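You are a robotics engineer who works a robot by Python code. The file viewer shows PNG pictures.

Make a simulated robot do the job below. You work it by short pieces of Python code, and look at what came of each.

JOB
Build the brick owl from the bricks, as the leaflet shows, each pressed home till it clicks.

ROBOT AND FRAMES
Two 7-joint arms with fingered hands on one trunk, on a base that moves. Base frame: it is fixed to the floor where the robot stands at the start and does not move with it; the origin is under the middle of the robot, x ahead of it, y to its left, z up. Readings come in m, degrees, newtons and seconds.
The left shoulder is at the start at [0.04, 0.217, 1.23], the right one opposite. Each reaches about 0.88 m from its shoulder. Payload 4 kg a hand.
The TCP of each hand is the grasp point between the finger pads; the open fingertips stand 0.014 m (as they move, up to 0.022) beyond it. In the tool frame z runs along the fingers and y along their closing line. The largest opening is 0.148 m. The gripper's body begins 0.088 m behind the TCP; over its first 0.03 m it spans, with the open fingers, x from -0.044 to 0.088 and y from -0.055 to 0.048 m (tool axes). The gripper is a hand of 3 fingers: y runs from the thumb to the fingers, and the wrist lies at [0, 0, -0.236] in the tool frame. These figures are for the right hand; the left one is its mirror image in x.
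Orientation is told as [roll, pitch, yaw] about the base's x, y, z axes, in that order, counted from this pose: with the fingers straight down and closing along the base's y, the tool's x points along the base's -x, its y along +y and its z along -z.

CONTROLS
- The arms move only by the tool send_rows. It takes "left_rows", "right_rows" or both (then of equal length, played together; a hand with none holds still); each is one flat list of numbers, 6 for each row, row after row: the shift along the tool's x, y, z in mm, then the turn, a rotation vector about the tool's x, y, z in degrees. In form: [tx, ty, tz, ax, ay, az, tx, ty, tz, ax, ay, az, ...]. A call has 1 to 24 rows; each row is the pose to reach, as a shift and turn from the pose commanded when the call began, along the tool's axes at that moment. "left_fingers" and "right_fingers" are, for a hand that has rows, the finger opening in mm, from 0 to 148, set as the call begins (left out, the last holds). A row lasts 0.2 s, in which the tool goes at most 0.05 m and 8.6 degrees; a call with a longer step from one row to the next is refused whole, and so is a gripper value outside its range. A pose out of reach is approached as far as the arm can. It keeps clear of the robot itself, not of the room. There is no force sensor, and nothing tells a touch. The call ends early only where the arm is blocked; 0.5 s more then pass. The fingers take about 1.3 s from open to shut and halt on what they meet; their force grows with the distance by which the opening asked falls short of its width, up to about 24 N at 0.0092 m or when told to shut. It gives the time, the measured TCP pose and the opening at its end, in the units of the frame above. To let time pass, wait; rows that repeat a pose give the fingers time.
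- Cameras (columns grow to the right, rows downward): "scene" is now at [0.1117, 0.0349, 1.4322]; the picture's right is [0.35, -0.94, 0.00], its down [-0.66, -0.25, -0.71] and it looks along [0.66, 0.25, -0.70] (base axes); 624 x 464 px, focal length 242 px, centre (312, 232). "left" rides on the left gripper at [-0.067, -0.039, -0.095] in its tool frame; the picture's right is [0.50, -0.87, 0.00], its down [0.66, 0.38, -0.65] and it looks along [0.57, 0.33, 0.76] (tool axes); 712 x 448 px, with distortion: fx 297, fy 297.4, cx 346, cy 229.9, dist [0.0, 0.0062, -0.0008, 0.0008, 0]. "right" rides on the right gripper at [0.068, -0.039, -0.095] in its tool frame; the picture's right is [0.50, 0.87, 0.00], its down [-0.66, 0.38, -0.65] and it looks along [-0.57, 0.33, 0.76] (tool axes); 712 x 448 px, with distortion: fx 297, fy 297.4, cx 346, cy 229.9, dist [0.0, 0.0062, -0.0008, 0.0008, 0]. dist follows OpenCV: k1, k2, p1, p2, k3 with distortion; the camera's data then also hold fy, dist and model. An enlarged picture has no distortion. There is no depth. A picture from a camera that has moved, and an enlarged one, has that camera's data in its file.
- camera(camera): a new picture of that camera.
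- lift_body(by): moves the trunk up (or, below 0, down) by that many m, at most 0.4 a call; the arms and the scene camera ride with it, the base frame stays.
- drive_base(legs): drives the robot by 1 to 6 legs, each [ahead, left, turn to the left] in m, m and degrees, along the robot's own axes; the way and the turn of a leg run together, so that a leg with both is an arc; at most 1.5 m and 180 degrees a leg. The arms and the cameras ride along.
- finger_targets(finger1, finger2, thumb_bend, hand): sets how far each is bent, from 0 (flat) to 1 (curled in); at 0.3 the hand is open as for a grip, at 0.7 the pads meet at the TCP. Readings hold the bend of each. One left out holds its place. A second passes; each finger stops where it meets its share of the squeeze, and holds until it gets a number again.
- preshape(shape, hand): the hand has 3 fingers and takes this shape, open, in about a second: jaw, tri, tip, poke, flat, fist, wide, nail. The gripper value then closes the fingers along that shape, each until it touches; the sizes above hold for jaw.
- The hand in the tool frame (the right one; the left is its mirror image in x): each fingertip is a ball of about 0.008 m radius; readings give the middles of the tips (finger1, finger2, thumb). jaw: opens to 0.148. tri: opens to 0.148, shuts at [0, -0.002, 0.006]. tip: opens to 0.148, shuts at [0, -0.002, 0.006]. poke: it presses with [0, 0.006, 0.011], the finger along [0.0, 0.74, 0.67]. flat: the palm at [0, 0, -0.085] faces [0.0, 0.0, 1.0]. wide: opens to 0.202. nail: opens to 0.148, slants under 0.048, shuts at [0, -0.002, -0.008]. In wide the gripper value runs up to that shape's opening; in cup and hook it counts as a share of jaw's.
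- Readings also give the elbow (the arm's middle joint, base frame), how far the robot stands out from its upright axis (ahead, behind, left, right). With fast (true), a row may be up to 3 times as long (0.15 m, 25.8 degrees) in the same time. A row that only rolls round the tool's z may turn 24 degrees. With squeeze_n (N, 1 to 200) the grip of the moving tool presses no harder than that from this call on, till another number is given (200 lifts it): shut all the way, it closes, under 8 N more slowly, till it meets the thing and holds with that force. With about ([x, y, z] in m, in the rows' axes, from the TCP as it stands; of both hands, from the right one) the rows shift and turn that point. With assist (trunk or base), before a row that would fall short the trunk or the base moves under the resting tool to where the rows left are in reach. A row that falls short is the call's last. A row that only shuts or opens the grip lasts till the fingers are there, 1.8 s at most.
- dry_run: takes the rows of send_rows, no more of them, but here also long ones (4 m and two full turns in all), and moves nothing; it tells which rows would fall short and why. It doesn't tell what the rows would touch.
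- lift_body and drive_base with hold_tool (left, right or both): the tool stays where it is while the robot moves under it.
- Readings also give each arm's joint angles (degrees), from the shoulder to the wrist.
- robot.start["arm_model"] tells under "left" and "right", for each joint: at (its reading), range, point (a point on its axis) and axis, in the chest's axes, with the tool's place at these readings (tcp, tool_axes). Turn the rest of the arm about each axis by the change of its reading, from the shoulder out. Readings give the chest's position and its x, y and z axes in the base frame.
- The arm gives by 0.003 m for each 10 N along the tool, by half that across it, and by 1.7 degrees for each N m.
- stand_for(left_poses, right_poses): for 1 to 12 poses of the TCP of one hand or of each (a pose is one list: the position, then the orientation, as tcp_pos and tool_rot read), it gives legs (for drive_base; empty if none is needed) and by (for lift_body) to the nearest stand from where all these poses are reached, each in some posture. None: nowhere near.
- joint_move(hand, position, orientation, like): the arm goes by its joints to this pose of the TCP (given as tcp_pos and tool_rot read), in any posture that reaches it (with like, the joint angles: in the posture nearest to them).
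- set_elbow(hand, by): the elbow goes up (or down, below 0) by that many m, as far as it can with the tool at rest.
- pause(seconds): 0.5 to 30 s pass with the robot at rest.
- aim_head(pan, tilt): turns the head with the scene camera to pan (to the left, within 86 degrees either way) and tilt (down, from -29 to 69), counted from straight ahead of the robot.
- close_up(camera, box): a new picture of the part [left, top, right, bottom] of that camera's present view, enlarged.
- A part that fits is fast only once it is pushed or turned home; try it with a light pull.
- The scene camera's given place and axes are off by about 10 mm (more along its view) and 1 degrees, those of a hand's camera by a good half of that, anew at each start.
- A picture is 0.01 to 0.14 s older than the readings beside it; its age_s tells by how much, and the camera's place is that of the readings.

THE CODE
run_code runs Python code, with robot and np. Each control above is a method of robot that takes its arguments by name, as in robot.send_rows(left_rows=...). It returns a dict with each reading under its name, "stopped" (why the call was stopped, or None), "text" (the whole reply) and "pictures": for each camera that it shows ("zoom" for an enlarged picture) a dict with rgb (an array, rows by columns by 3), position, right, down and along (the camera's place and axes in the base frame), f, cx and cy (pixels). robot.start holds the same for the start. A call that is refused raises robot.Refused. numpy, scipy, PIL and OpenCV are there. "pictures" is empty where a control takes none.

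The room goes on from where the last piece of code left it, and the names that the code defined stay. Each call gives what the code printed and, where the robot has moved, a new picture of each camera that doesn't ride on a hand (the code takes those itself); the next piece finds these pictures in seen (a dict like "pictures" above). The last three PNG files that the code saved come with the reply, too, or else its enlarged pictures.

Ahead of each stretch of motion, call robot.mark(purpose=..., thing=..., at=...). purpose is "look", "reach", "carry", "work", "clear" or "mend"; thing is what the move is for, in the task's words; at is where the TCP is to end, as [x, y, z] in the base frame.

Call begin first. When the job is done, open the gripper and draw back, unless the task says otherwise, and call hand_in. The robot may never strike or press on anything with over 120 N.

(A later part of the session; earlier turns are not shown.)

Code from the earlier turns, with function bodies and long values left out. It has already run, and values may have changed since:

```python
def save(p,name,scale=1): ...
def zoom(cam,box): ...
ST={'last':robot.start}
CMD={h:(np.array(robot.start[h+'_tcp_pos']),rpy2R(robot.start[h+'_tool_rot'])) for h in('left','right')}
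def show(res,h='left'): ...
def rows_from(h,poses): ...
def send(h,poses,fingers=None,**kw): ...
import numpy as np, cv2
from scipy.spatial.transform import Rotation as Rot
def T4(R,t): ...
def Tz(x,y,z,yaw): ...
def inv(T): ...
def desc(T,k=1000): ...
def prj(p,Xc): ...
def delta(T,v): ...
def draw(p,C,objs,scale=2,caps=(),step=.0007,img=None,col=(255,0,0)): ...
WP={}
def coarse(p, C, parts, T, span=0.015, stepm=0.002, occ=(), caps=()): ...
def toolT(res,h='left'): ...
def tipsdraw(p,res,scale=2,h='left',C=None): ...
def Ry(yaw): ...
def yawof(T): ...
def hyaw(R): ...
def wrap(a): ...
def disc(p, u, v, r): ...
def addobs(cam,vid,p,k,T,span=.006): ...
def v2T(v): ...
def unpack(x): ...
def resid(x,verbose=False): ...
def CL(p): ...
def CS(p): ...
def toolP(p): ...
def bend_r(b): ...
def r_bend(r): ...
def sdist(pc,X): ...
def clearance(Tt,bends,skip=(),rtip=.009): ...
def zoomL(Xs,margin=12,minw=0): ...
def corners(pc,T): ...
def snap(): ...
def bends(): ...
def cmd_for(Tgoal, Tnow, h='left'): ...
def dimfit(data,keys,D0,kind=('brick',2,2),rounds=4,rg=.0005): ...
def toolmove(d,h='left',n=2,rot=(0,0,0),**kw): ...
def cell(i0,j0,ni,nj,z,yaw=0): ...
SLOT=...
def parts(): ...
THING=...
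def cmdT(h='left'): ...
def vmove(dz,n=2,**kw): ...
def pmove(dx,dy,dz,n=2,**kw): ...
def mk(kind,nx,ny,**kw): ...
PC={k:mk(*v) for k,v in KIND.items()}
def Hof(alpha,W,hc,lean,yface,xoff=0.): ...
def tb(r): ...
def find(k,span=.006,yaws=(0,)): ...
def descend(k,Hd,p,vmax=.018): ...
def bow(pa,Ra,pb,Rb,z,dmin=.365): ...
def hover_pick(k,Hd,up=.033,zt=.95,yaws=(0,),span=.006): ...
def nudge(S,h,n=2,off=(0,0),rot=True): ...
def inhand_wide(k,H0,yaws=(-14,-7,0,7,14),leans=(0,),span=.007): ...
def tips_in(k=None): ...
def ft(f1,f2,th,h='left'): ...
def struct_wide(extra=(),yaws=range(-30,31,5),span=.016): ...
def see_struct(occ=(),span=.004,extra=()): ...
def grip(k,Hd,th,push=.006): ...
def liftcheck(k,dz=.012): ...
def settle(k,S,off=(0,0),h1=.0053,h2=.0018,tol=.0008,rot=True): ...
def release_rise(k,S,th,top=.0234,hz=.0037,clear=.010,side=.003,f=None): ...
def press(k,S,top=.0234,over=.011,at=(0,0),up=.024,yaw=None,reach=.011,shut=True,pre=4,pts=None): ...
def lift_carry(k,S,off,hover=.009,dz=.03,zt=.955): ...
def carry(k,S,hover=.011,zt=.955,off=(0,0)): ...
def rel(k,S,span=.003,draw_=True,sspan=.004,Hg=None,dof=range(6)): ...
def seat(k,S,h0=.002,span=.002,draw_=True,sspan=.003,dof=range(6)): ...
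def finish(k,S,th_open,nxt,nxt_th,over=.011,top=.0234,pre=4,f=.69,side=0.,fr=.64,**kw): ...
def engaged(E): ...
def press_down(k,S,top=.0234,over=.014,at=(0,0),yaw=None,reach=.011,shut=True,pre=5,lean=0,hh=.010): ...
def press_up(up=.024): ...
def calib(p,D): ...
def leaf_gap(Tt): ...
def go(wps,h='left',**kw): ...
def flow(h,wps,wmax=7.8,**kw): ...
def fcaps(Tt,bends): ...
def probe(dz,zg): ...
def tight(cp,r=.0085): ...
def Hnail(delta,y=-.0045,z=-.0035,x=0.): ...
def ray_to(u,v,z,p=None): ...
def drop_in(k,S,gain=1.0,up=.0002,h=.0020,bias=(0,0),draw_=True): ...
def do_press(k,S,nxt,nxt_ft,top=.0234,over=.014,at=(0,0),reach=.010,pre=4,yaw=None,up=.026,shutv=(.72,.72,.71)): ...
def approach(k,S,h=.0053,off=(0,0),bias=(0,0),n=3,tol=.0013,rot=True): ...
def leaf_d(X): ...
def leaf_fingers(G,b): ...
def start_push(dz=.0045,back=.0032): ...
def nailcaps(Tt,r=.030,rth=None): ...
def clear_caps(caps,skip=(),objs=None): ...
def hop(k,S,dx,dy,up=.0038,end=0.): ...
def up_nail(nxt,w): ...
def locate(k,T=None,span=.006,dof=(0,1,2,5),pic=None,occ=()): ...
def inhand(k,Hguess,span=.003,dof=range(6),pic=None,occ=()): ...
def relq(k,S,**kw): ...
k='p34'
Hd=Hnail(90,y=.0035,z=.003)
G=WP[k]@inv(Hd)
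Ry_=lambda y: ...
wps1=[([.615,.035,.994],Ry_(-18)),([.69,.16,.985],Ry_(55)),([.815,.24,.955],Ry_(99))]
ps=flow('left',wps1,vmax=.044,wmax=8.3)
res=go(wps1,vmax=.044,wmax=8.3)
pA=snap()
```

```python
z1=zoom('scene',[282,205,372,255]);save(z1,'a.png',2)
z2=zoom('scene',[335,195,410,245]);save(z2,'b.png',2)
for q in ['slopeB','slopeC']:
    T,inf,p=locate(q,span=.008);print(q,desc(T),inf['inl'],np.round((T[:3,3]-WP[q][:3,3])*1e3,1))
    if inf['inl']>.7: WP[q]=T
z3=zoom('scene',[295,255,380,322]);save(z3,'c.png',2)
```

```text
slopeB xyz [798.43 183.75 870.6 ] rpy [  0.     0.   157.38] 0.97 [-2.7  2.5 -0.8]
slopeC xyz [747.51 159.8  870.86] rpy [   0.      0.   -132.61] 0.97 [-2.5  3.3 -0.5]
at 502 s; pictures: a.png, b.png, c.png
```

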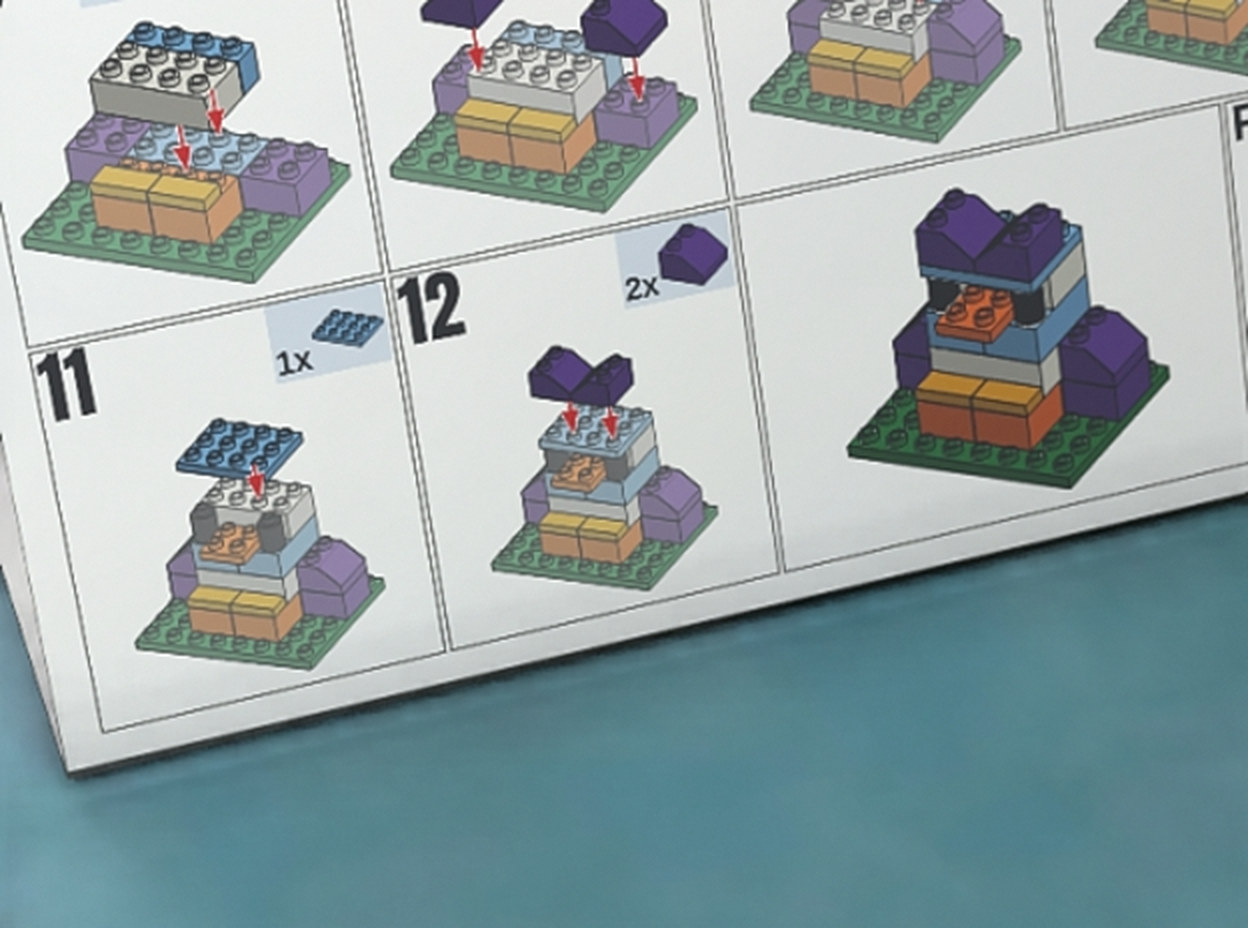

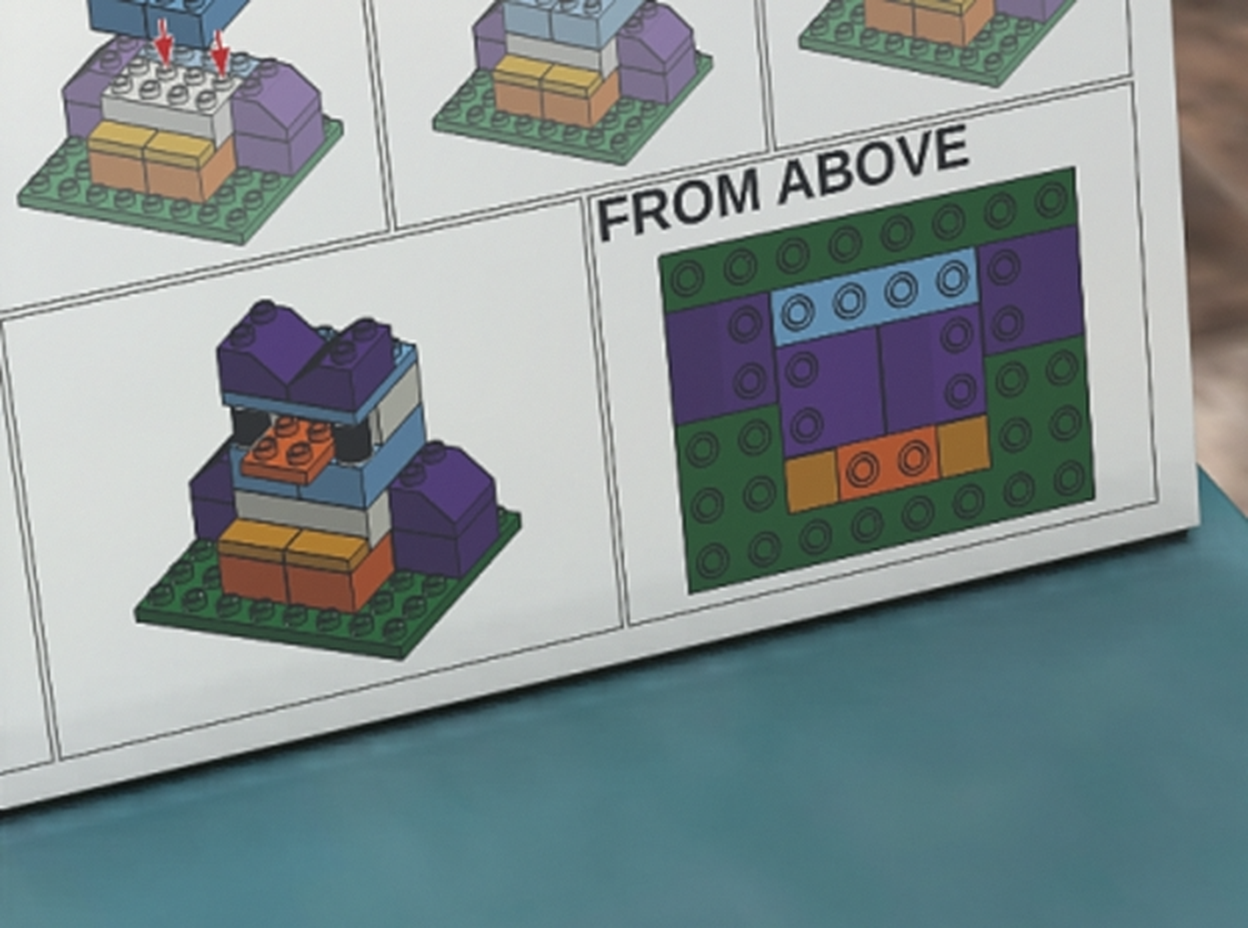

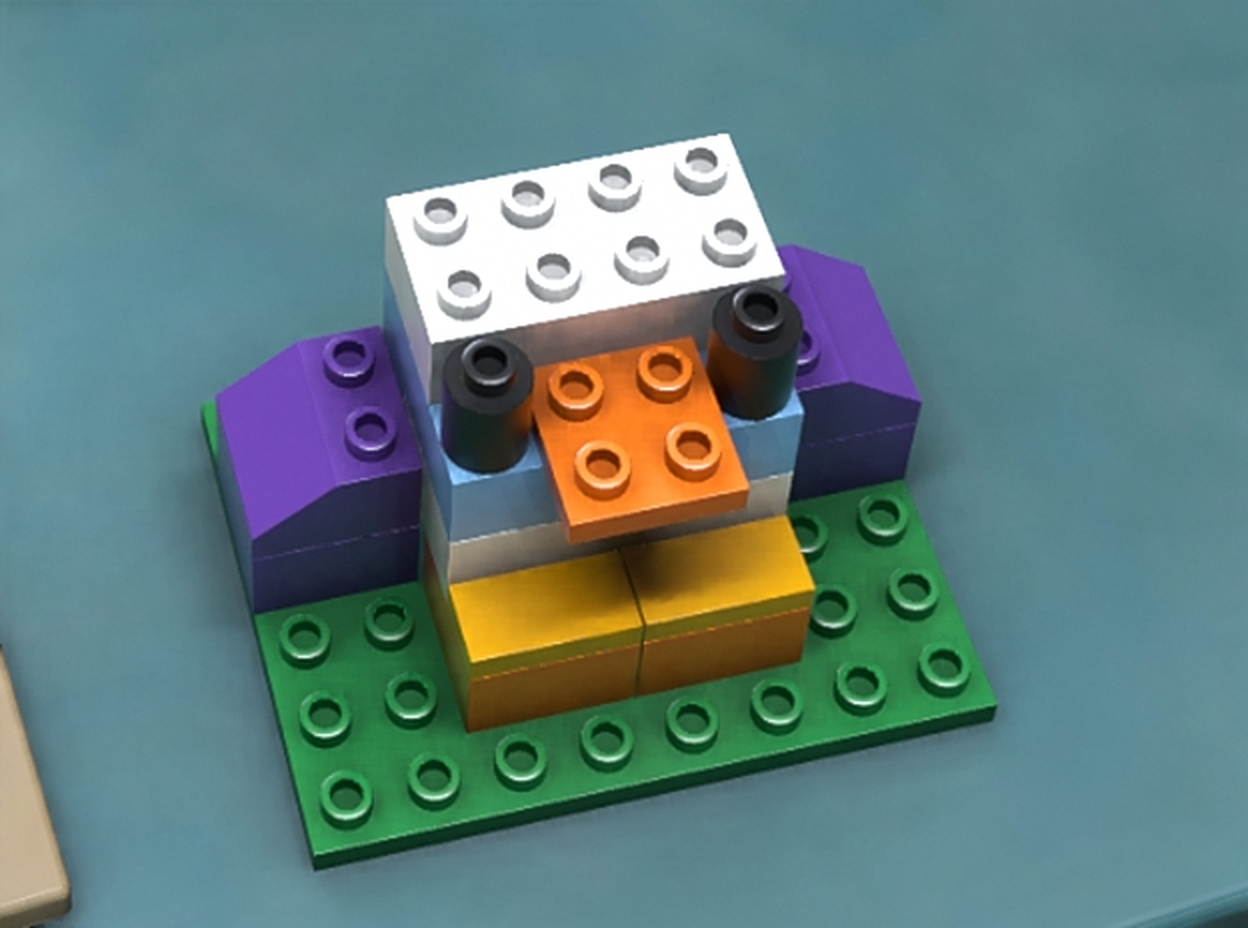

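```python
try:
    T,inf,p=locate(k,span=.008);print(desc(T),inf['inl'])
    if inf['inl']>.7: WP[k]=T
except Exception as e: print(e)
G=WP[k]@inv(Hd);yg=hyaw(G[:3,:3]);pg=G[:3,3]+[-.0005,0,-.0003]
res=go([(pg+[-.03,.003,.055],Ry_(yg-14)),(pg+[0,0,.028],Ry_(yg))],vmax=.04);show(res);print(res['left_elbow'])
snap();p=find(k,span=.006);ST['pB']=ST['lpic']
print(desc(inv(toolP(p))@WP[k]))
```

```text
xyz [897.82 237.11 871.6 ] rpy [   0.      0.   -124.88] 0.94
t 504.5 stopped None | left [0.8994, 0.2396, 0.903] [0.1, -0.1, 145.2] w 0.0592 bend [0.55, 0.55, 0.46] q [74.1, 43.2, -70.0, 47.5, -138.7, 107.5, 45.2]
[0.6295, 0.3307, 1.1548]
p34 xyz [898.37 235.31 872.11] rpy [   0.      0.   -124.73] 0.9 0.042 827 moved [ 0.5 -1.8  0.5] cmd-tool [-0.1  2.2 -0.3]
xyz [ 0.64  2.64 30.53] rpy [-179.81   -0.09   89.96]
at 505 s; pictures: scene, a.png
```

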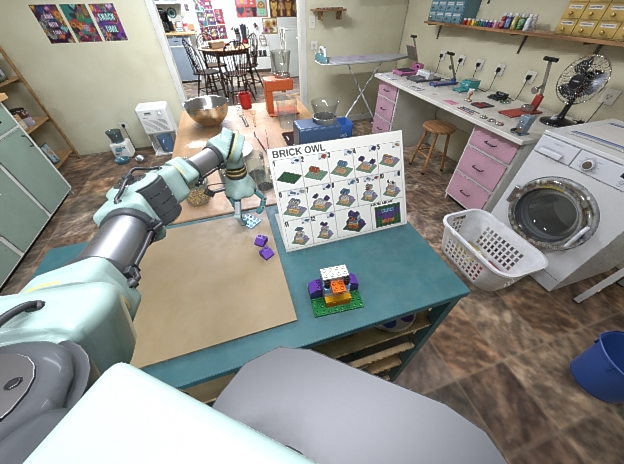

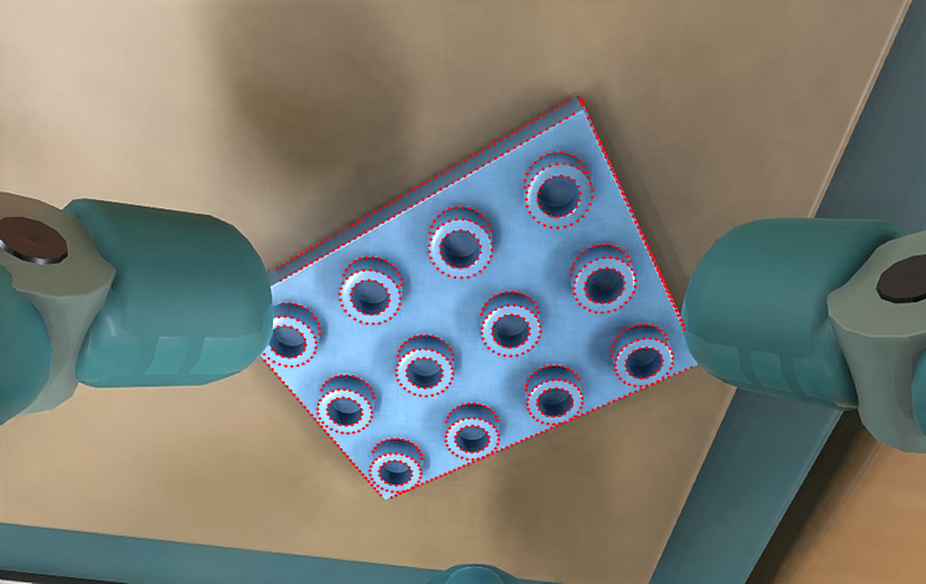

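```python
Hd=Hnail(90,y=.0035,z=.002)
res=descend(k,Hd,p);snap()
H,inf,p2=inhand(k,Hd,span=.004);ST['H']=H;tips_in();print('cmd-tool',np.round((CMD['left'][0]-toolP(p2)[:3,3])*1e3,1),res['left_fingertips'])
save(draw(p2,CL(p2),[(PC[k],toolP(p2)@H)],step=.001,scale=1.3),'b.png')
zs=zoom('scene',[228,195,278,235]);save(zs,'a.png',1.5)
```

```text
clear {'p34': np.float64(3.9)}
t 505.9 stopped None | left [0.9008, 0.2403, 0.8762] [0.0, -0.1, 145.1] w 0.0592 bend [0.55, 0.55, 0.46] q [71.6, 41.6, -69.1, 44.0, -138.0, 103.7, 45.0]
p34 in tool [-0.54  4.88  4.35] lean x,y [-0.12  0.18] yaw 90.14 0.95 0.034 827
tips in piece [[14.5, -33.6, 5.4], [14.0, 32.9, 5.3], [-43.0, 0.6, 5.3]]
cmd-tool [-1.1  1.5 -3. ] [[-0.0341, 0.0195, -0.0009], [0.0324, 0.0188, -0.001], [0.0, -0.0381, -0.0011]]
at 506 s; pictures: scene, b.png, a.png
```

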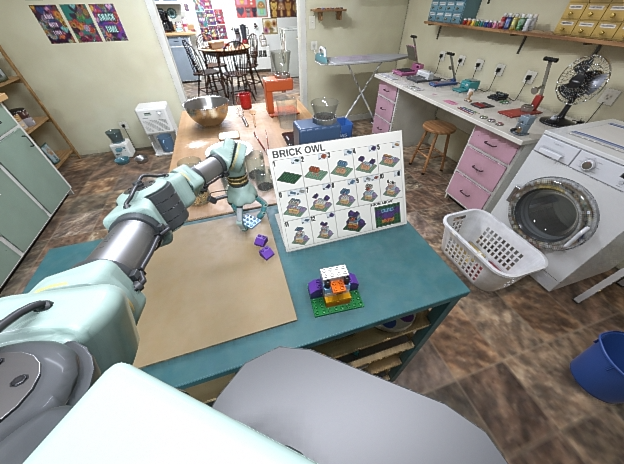

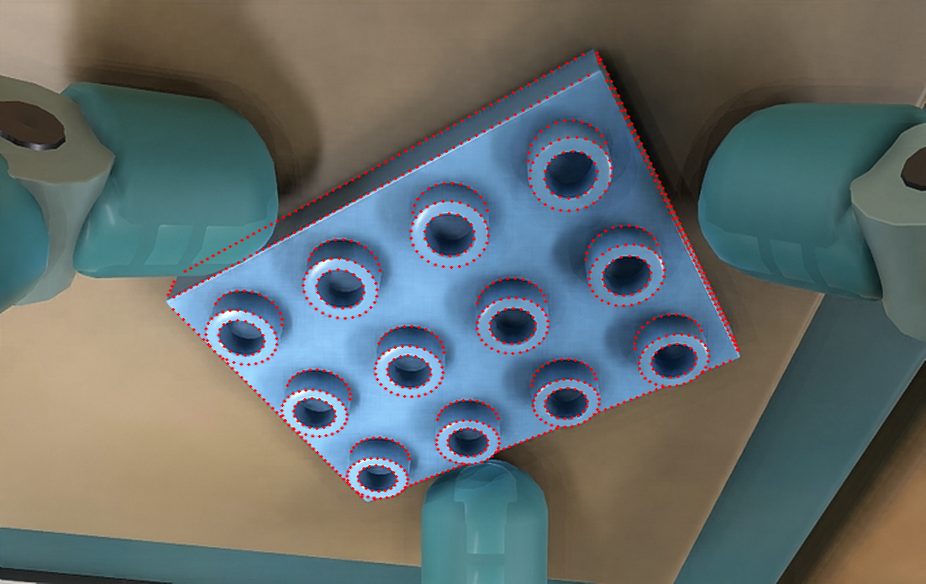

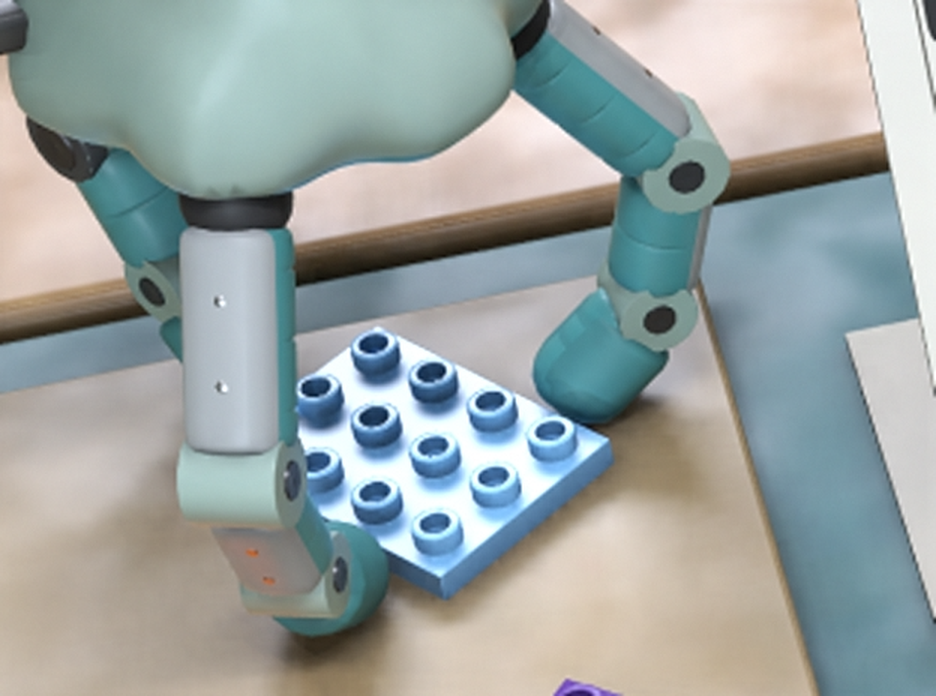

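```python
p0,Rc=CMD['left']
res=send('left',[(p0-[0,0,.001],Rc),(p0-[0,0,.002],Rc)],fingers=53,squeeze_n=10);show(res);snap()
def chk(k,span=.003,box=[228,195,278,235]):
    snap();H,inf,p2=inhand(k,ST['H'],span=span);ST['H']=H;tips_in();print('cmd-tool',np.round((CMD['left'][0]-toolP(p2)[:3,3])*1e3,1),ST['last']['left_fingertips'])
    save(draw(p2,CL(p2),[(PC[k],toolP(p2)@H)],step=.001,scale=1.3),'b.png')
    if box: save(zoom('scene',box),'a.png',1.5)
chk(k,.004)
```

```text
t 507.0 stopped None | left [0.9001, 0.2401, 0.8755] [0.0, 0.0, 145.1] w 0.0553 bend [0.59, 0.59, 0.49] q [71.4, 41.5, -69.0, 43.9, -137.9, 103.5, 45.1]
p34 in tool [-1.29  3.81  2.64] lean x,y [-0.07  0.24] yaw 89.77 0.95 0.034 762
tips in piece [[12.6, -28.0, 5.7], [11.7, 30.2, 5.4], [-37.2, 1.1, 6.5]]
cmd-tool [ 0.4  2.1 -3. ] [[-0.0293, 0.0163, -0.003], [0.0289, 0.0157, -0.0028], [0.0, -0.0334, -0.004]]
at 507 s; pictures: scene, b.png, a.png
```

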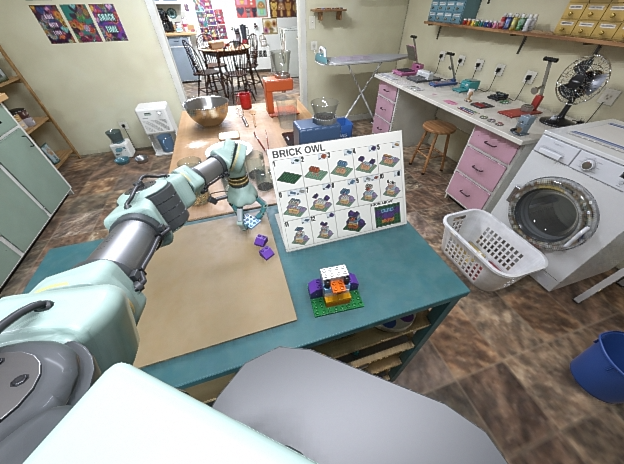

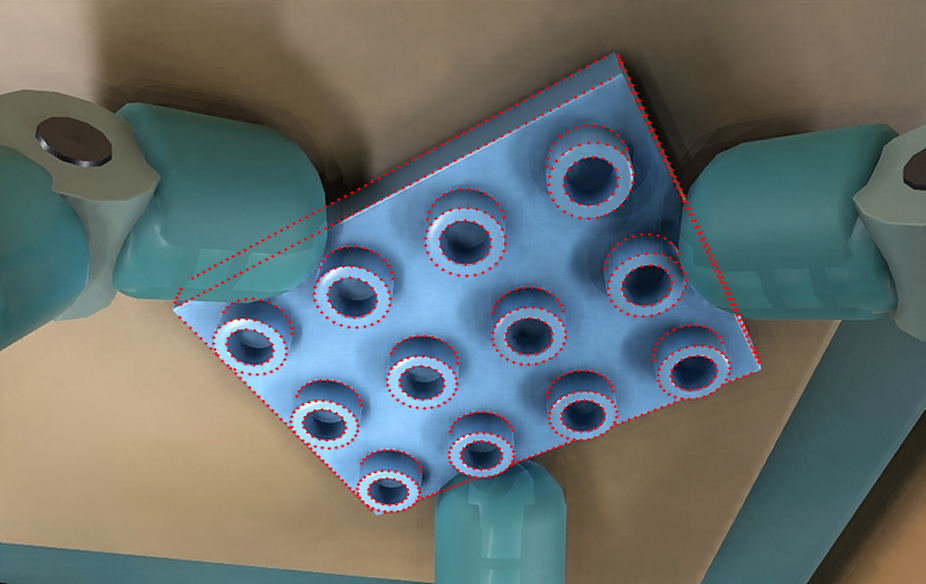

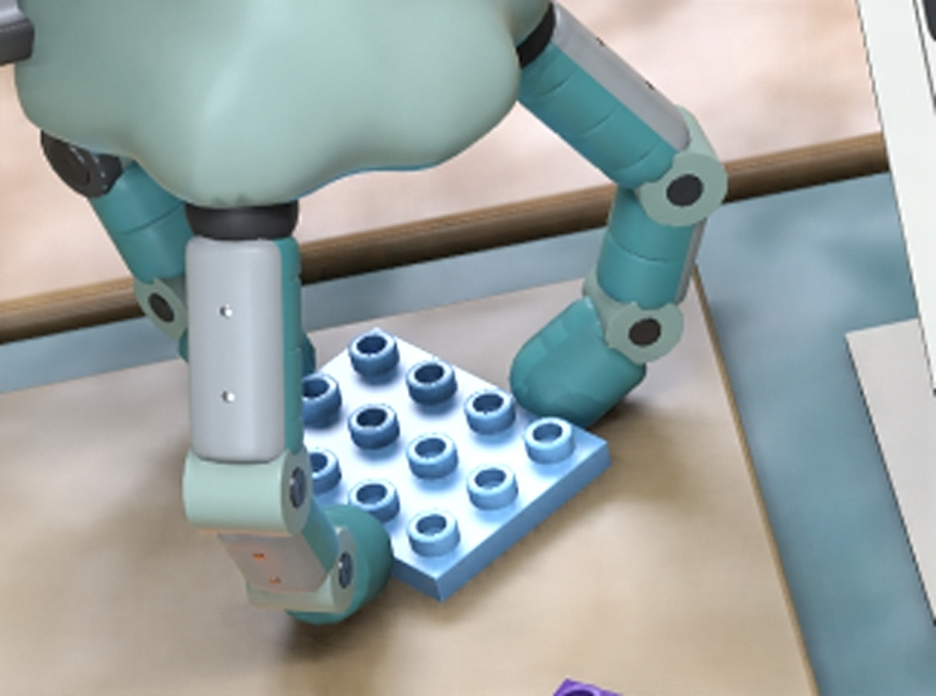

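```python
p0,Rc=CMD['left']
res=send('left',[(p0-[0,0,.0007],Rc),(p0-[0,0,.0012],Rc)],fingers=42,squeeze_n=10);show(res);chk(k,.003)
```

```text
t 507.6 stopped None | left [0.9003, 0.2406, 0.8751] [0.1, -0.1, 145.1] w 0.0549 bend [0.59, 0.59, 0.49] q [71.5, 41.4, -69.0, 43.5, -137.9, 103.4, 44.8]
p34 in tool [-0.95  4.36  2.16] lean x,y [-0.07  0.25] yaw 89.77 0.94 0.035 762
tips in piece [[12.0, -28.3, 5.2], [11.2, 29.9, 5.0], [-37.8, 0.8, 6.0]]
cmd-tool [-0.5  0.8 -3.5] [[-0.0293, 0.0163, -0.003], [0.0289, 0.0157, -0.0028], [0.0, -0.0334, -0.004]]
at 508 s; pictures: scene, b.png, a.png
```

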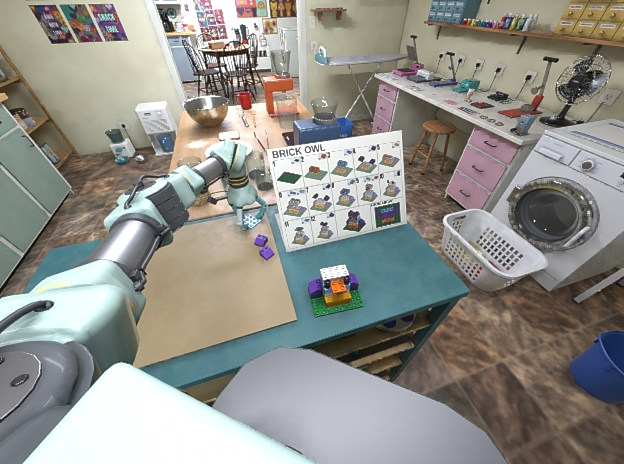

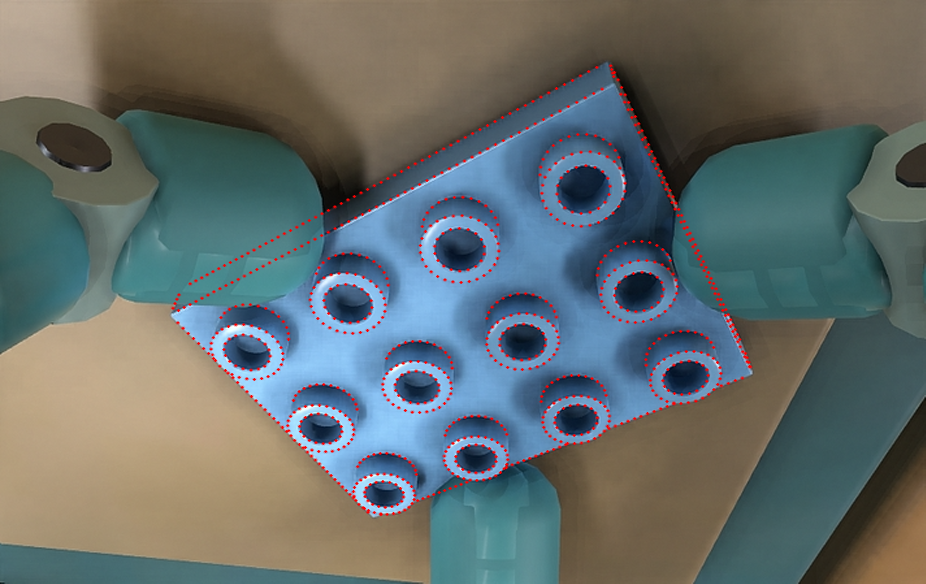

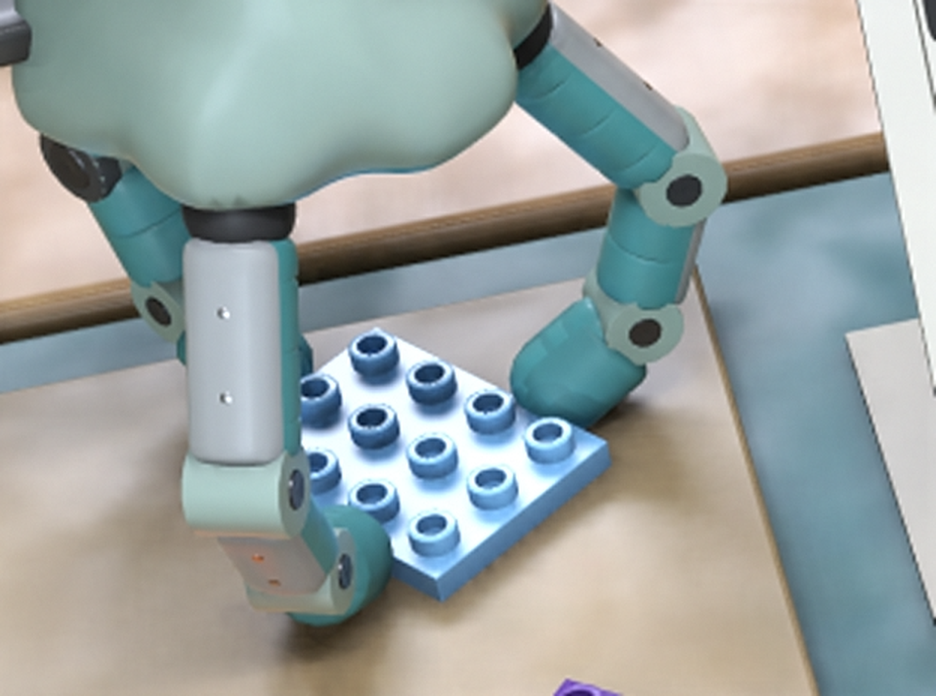

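```python
S=SLOT['top'];print(desc(S))
for SS in (S,S@Tz(0,0,0,180)): print(hyaw((ST['TP']@SS@inv(ST['H']))[:3,:3]))
if abs(hyaw((ST['TP']@S@inv(ST['H']))[:3,:3])-12)>40: S=S@Tz(0,0,0,180)
robot.mark(purpose='carry',thing=THING[k],at=[float(x) for x in (ST['TP']@S@inv(ST['H']))[:3,3]])
p0,Rc=CMD['left']
res=send('left',[(p0+[0,0,z],Rc) for z in(.003,.007,.013,.020)]);show(res);chk(k,.005)
```

```text
xyz [ 0.   8.  76.8] rpy [0. 0. 0.]
-167.89342509530726
12.106574904692726
t 509.8 stopped None | left [0.9002, 0.2409, 0.893] [0.0, -0.1, 145.1] w 0.0435 bend [0.6, 0.6, 0.51] q [73.2, 42.6, -70.0, 46.0, -138.1, 105.8, 45.1]
p34 in tool [-2.39  1.84  2.34] lean x,y [ 1.9  -0.41] yaw 89.07 0.43 0.158 704
tips in piece [[14.6, -27.1, 9.7], [13.5, 32.1, 10.7], [-30.6, 1.8, 10.8]]
cmd-tool [ 0.5  0.8 -1.1] [[-0.0294, 0.0159, -0.0084], [0.0298, 0.0158, -0.0074], [0.0003, -0.0288, -0.0082]]
at 510 s; pictures: scene, b.png, a.png
```

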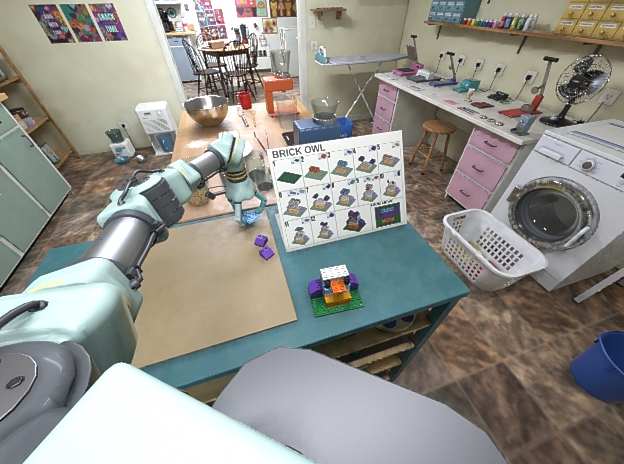

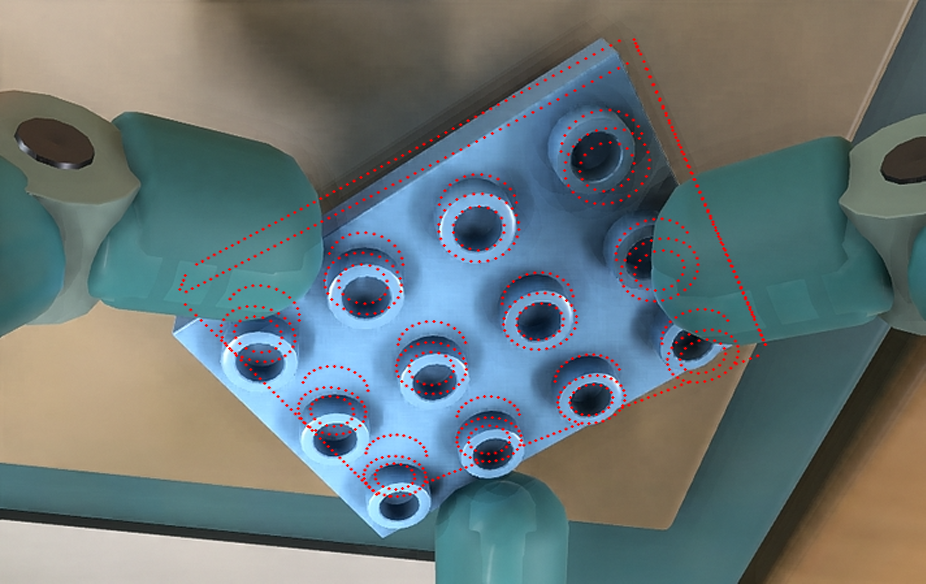

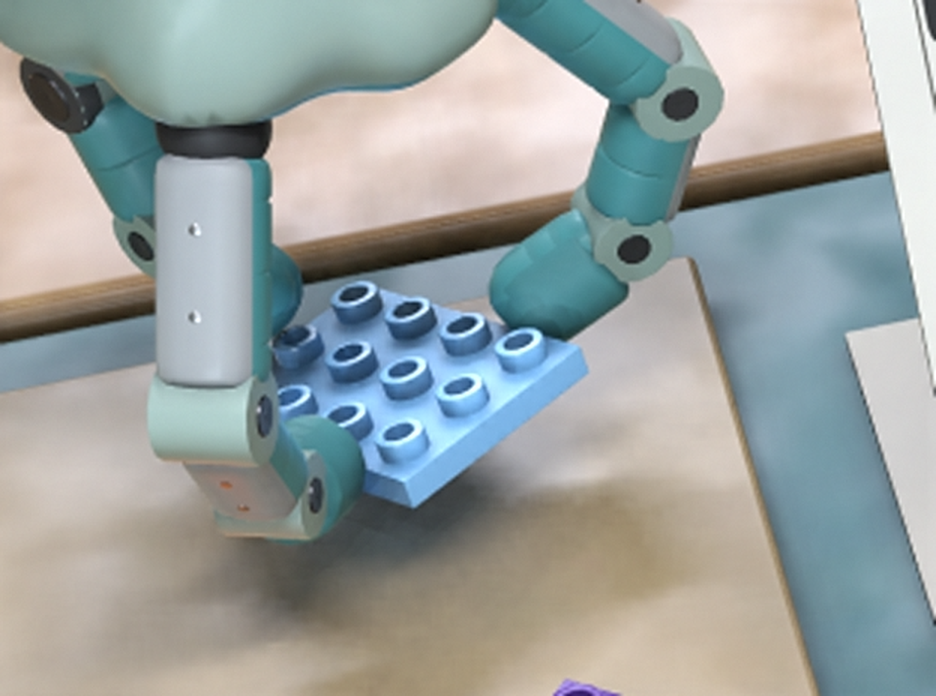

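```python
def refit(k,H0,axes=((1,0,0),),angs=(-25,-18,-12,-6,0,6,12,18,25),piv=(0,.016,-.002),span=.004,pic=None):
    best=None;p=pic
    for ax in axes:
        for a in angs:
            Hh=T4(np.eye(3),piv)@T4(Rot.from_rotvec(np.array(ax)*a,degrees=True).as_matrix(),[0,0,0])@T4(np.eye(3),-np.array(piv))@H0
            if p is None:
                T,inf,p=locate(k,toolP(ST['lpic'])@Hh,span=span,dof=range(6))
            else: T,inf,p=locate(k,toolP(p)@Hh,span=span,dof=range(6),pic=p)
            print(a,inf['inl'],end=' | ')
            if best is None or inf['inl']>best[1]['inl']: best=(inv(toolP(p))@T,inf)
    H,inf=best;print();print('H',desc(H),inf['inl'],'world',desc(toolP(p)@H))
    save(draw(p,CL(p),[(PC[k],toolP(p)@H)],step=.001,scale=1.3),'b.png');return H,inf
H,inf=refit(k,Hnail(90,y=.0036,z=0.0));ST['H']=H;tips_in()
print(robot.camera(camera='left').keys())
```

```text
-25 0.38 | -18 0.43 | -12 0.95 | -6 0.95 | 0 0.39 | 6 0.4 | 12 0.35 | 18 0.31 | 25 0.29 | 
H xyz [-0.62  4.49  2.75] rpy [179.73  11.46  90.3 ] 0.95 world xyz [896.68 236.2  888.94] rpy [  -0.45  -11.45 -125.27]
tips in piece [[13.5, -28.8, 8.5], [12.9, 30.4, 7.9], [-30.5, 0.7, 17.3]]
dict_keys(['stopped', 'text', 'taken', 'pictures'])
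at 510 s; pictures: b.png
```

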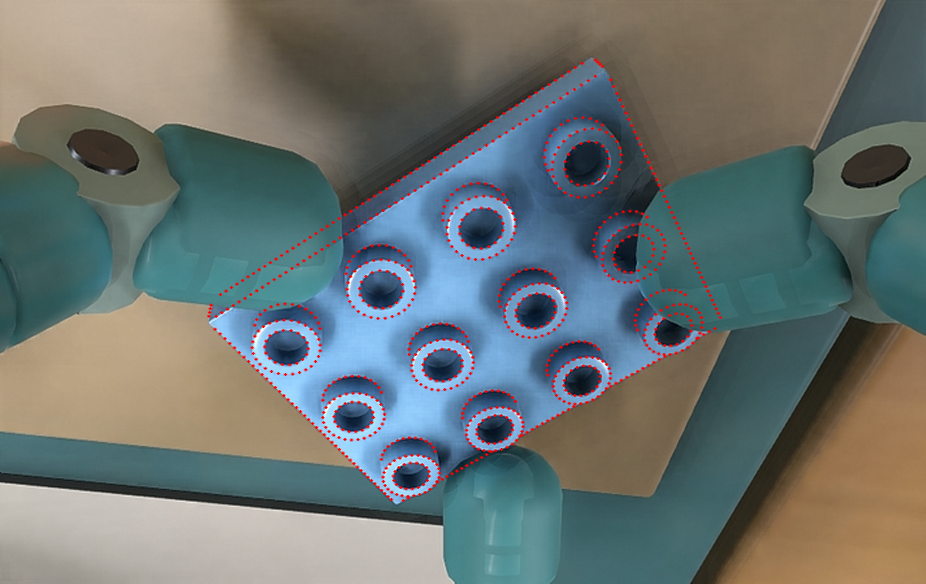

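```python
H0=ST['H'].copy()
def pose_for(xyz,pyaw,frac=1.):
    Gp=Tz(xyz[0],xyz[1],xyz[2],pyaw)@inv(ST['H']);return (Gp[:3,3],Gp[:3,:3])
y0=yawof(toolP(ST['lpic'])@H0);yS=yawof(ST['TP']@S);print(y0,yS)
y0=y0%360;print(y0,yS)
wps=[pose_for((.865,.25,.915),y0-14),pose_for((.76,.225,.925),y0-55),pose_for((.675,.15,.935),y0-92)]
ps=flow('left',wps,vmax=.035);print(len(ps),np.round([leaf_gap(T4(R,p)) for p,R in ps],3))
res=go(wps,vmax=.035);show(res);print(res['left_elbow']);chk(k,.003,box=None);print(desc(inv(H0)@ST['H']))
```

```text
-125.2703359255725 101.87161056358445
234.7296640744275 101.87161056358445
14 [0.054 0.053 0.054 0.048 0.049 0.059 0.074 0.091 0.083 0.077 0.077 0.087 0.098 0.103]
t 514.0 stopped None | left [0.6775, 0.1481, 0.9388] [-11.6, 0.3, 53.2] w 0.05 bend [0.6, 0.6, 0.51] q [71.5, 64.8, -77.8, 125.8, -137.8, 99.1, 15.4]
[0.567, 0.4513, 1.172]
p34 in tool [-0.48  3.7   3.88] lean x,y [  0.31 -11.98] yaw 89.61 0.93 0.042 701
tips in piece [[13.9, -29.1, 8.1], [13.2, 28.9, 8.0], [-29.3, 0.5, 18.6]]
cmd-tool [-0.5  0.4  0.3] [[-0.0296, 0.0154, -0.0071], [0.0284, 0.0152, -0.0066], [0.0003, -0.0288, -0.0082]]
xyz [-1.    0.14 -0.96] rpy [ 0.03 -0.62 -0.09]
at 514 s; pictures: scene, b.png
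```

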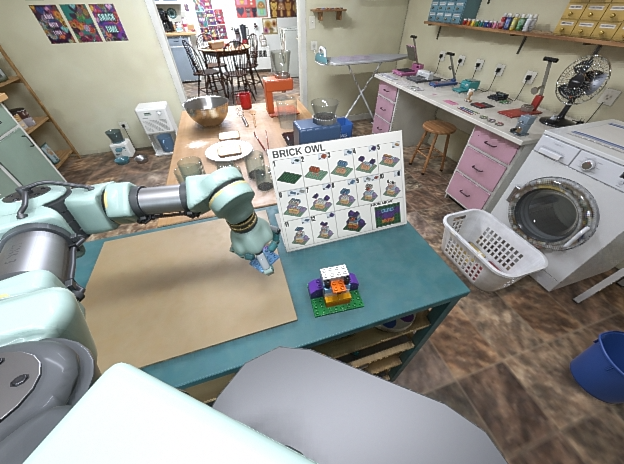

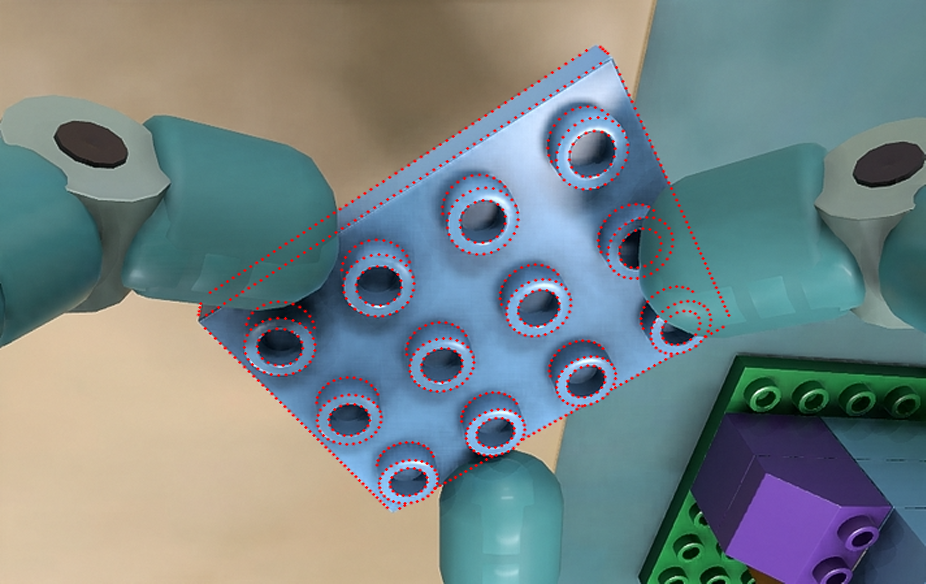

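```python
WP.pop(k,None)
G=ST['TP']@S@Tz(0,0,.010,0)@inv(ST['H']);pg=G[:3,3];Rg=G[:3,:3]
pm,Rm=pose_for((.635,.06,.975),yS+18)
wps=[(pm,Rm),(pg+[0,.004,.022],Rg),(pg,Rg)]
res=go(wps,vmax=.035,rad=.02);show(res);print(res['left_elbow'])
E=relq(k,S,sspan=.004);tips_in()
```

```text
t 518.3 stopped None | left [0.6206, -0.0359, 0.9615] [-12.0, 0.2, 12.4] w 0.0503 bend [0.6, 0.59, 0.51] q [79.4, 37.6, -82.4, 120.5, -133.5, 101.5, -5.0]
[0.6434, 0.2903, 1.1722]
p34 in tool [0.08 6.15 4.53] lean x,y [  0.64 -13.69] yaw 88.54 0.94 0.042 716
  plate xyz [612.97 -32.08 868.47] rpy [  0.18  -0.16 -77.97] 0.79 | piece vs slot xyz [-0.84  2.87  8.57] rpy [-0.28 -1.85 -0.91] | cmd-tool [2.2 1.8 1.1]
tips in piece [[14.2, -28.6, 8.8], [13.9, 30.0, 8.6], [-30.9, -0.8, 20.7]]
at 520 s; pictures: scene, a.png, b.png
```

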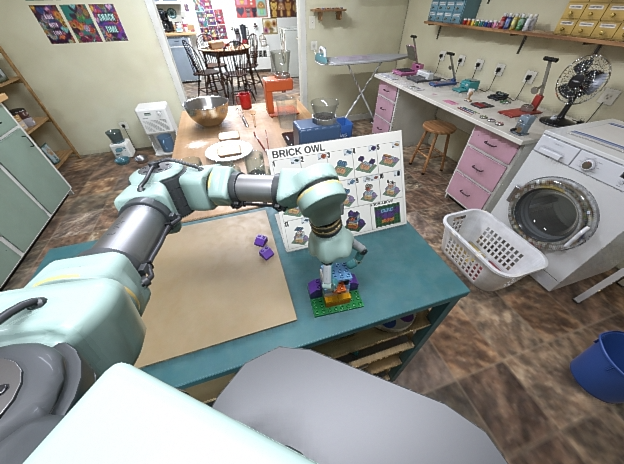

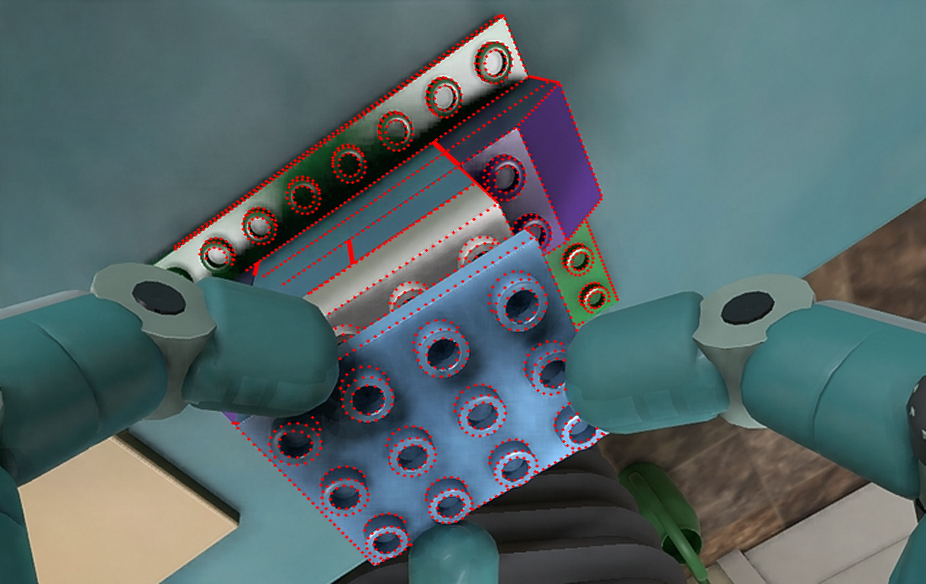

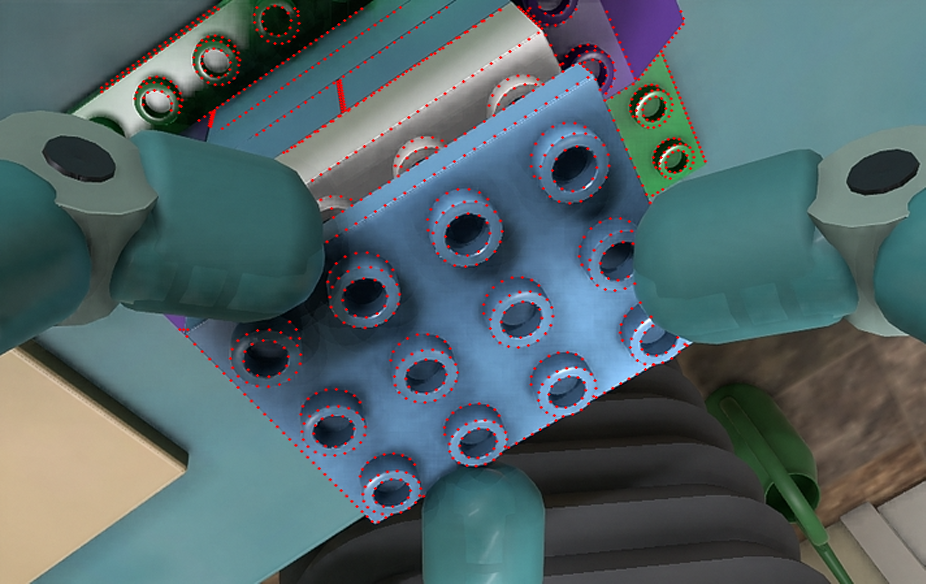

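```python
E=approach(k,S,h=.0058,tol=.0013,n=3);print(ST['last']['left_fingertips'])
```

```text
t 523.3 stopped None | left [0.6246, -0.0333, 0.9597] [-13.7, 0.7, 13.2] w 0.0405 bend [0.63, 0.63, 0.52] q [78.2, 39.0, -81.3, 120.7, -133.5, 99.8, -4.8]
p34 in tool [-1.2   3.73  4.89] lean x,y [  2.83 -12.52] yaw 90.05 0.34 0.171 642
  plate xyz [613.24 -33.01 868.19] rpy [  0.15  -0.22 -78.02] 0.81 | piece vs slot xyz [-2.25 -3.16  7.48] rpy [-1.92  0.91  1.41] | cmd-tool [ 0.1  2.1 -0.1]
Traceback (most recent call last):
  File "code220", line 1, in <module>
    E=approach(k,S,h=.0058,tol=.0013,n=3);print(ST['last']['left_fingertips'])
  File "code135", line 2, in approach
    nudge(S,h,n=n,off=off,rot=rot);E=rel(k,S,span=.001,sspan=.003,draw_=False)
                                     ~~~^^^^^^^^^^^^^^^^^^^^^^^^^^^^^^^^^^^^^^
  File "code66", line 16, in rel
    if not ST['ok']: raise RuntimeError('poor fit')
                     ^^^^^^^^^^^^^^^^^^^^^^^^^^^^^^
RuntimeError: poor fit
at 524 s; pictures: scene, 1339_zoom.png, 1340_zoom.png
```

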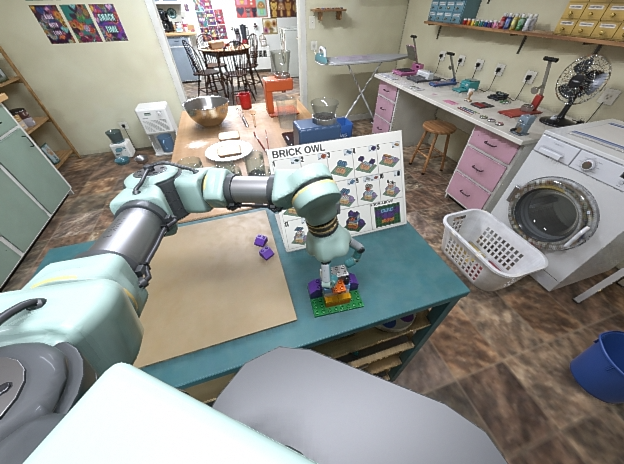

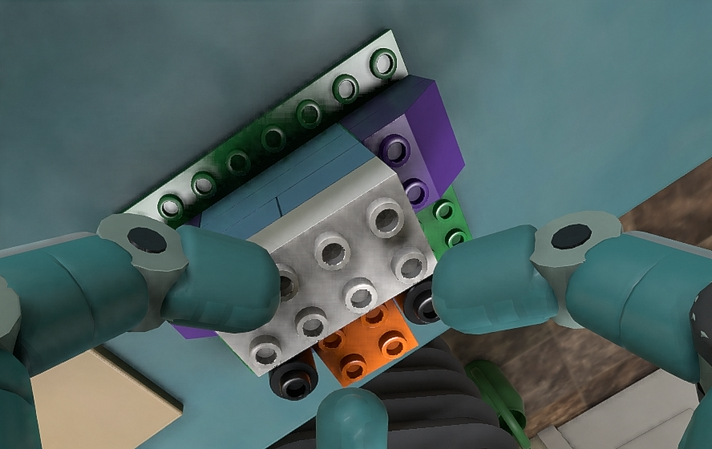

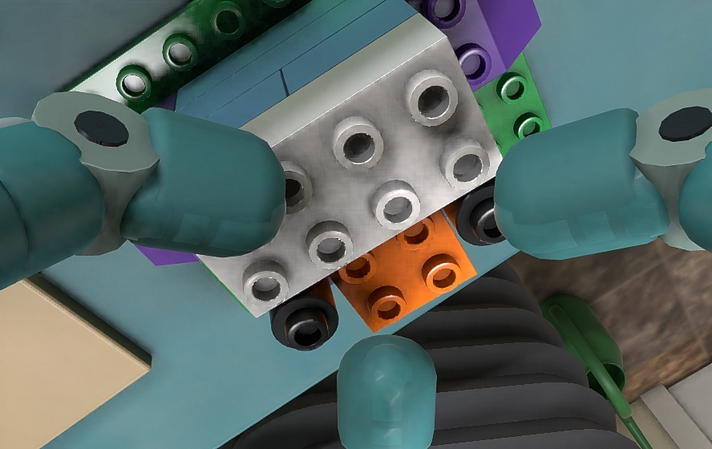

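```python
r=robot.camera(camera='scene');save(r['pictures']['scene'],'a.png',2.2)
save(snap(),'b.png',2)
r=robot.camera(camera='right');save(r['pictures']['right'],'c.png',2)
print(ST['last']['text'])
```

```text
clock: 523.3
left_tcp_pos: [0.6246, -0.0333, 0.9597]
left_tool_rot: [-13.7, 0.7, 13.2]
left_gripper_width: 0.0405
left_shape: nail
left_bend: [0.63, 0.63, 0.52]
left_fingertips: [[-0.0243, 0.0148, -0.0073], [0.0247, 0.0139, -0.008], [0.0003, -0.0288, -0.0082]]
left_joint angles: [78.2, 39.0, -81.3, 120.7, -133.5, 99.8, -4.8]
left_elbow: [0.6425, 0.3016, 1.1689]
right_tcp_pos: [0.2953, -0.3756, 1.1606]
right_tool_rot: [0.2, 0.1, -41.9]
right_gripper_width: 0.1479
right_shape: jaw
right_bend: [0.3, 0.3, 0.3]
right_fingertips: [[0.0708, 0.041, 0.0051], [-0.0714, 0.0409, 0.0062], [-0.0005, -0.0815, 0.0057]]
right_joint angles: [111.3, 74.3, -70.7, 136.5, -113.2, 145.1, 122.2]
right_elbow: [0.1043, -0.5444, 1.2813]
left joints allow a turn about the tool's z of: [190.0, -200.0]
trunk travel left (down, up): [-0.395, 0.111]
robot x, y, heading: [0.17, 0.0357, -22.0]
stands out: [0.539, 0.276, 0.49, 0.63]
chest position: [0.1742, 0.0309, 1.2244]
chest axes: [[0.9277, -0.3732, -0.0035], [0.3732, 0.9277, 0.0007], [0.003, -0.002, 1.0]]
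head pan, tilt: [20.5, 44.6]
at 524 s; pictures: a.png, b.png, c.png
```

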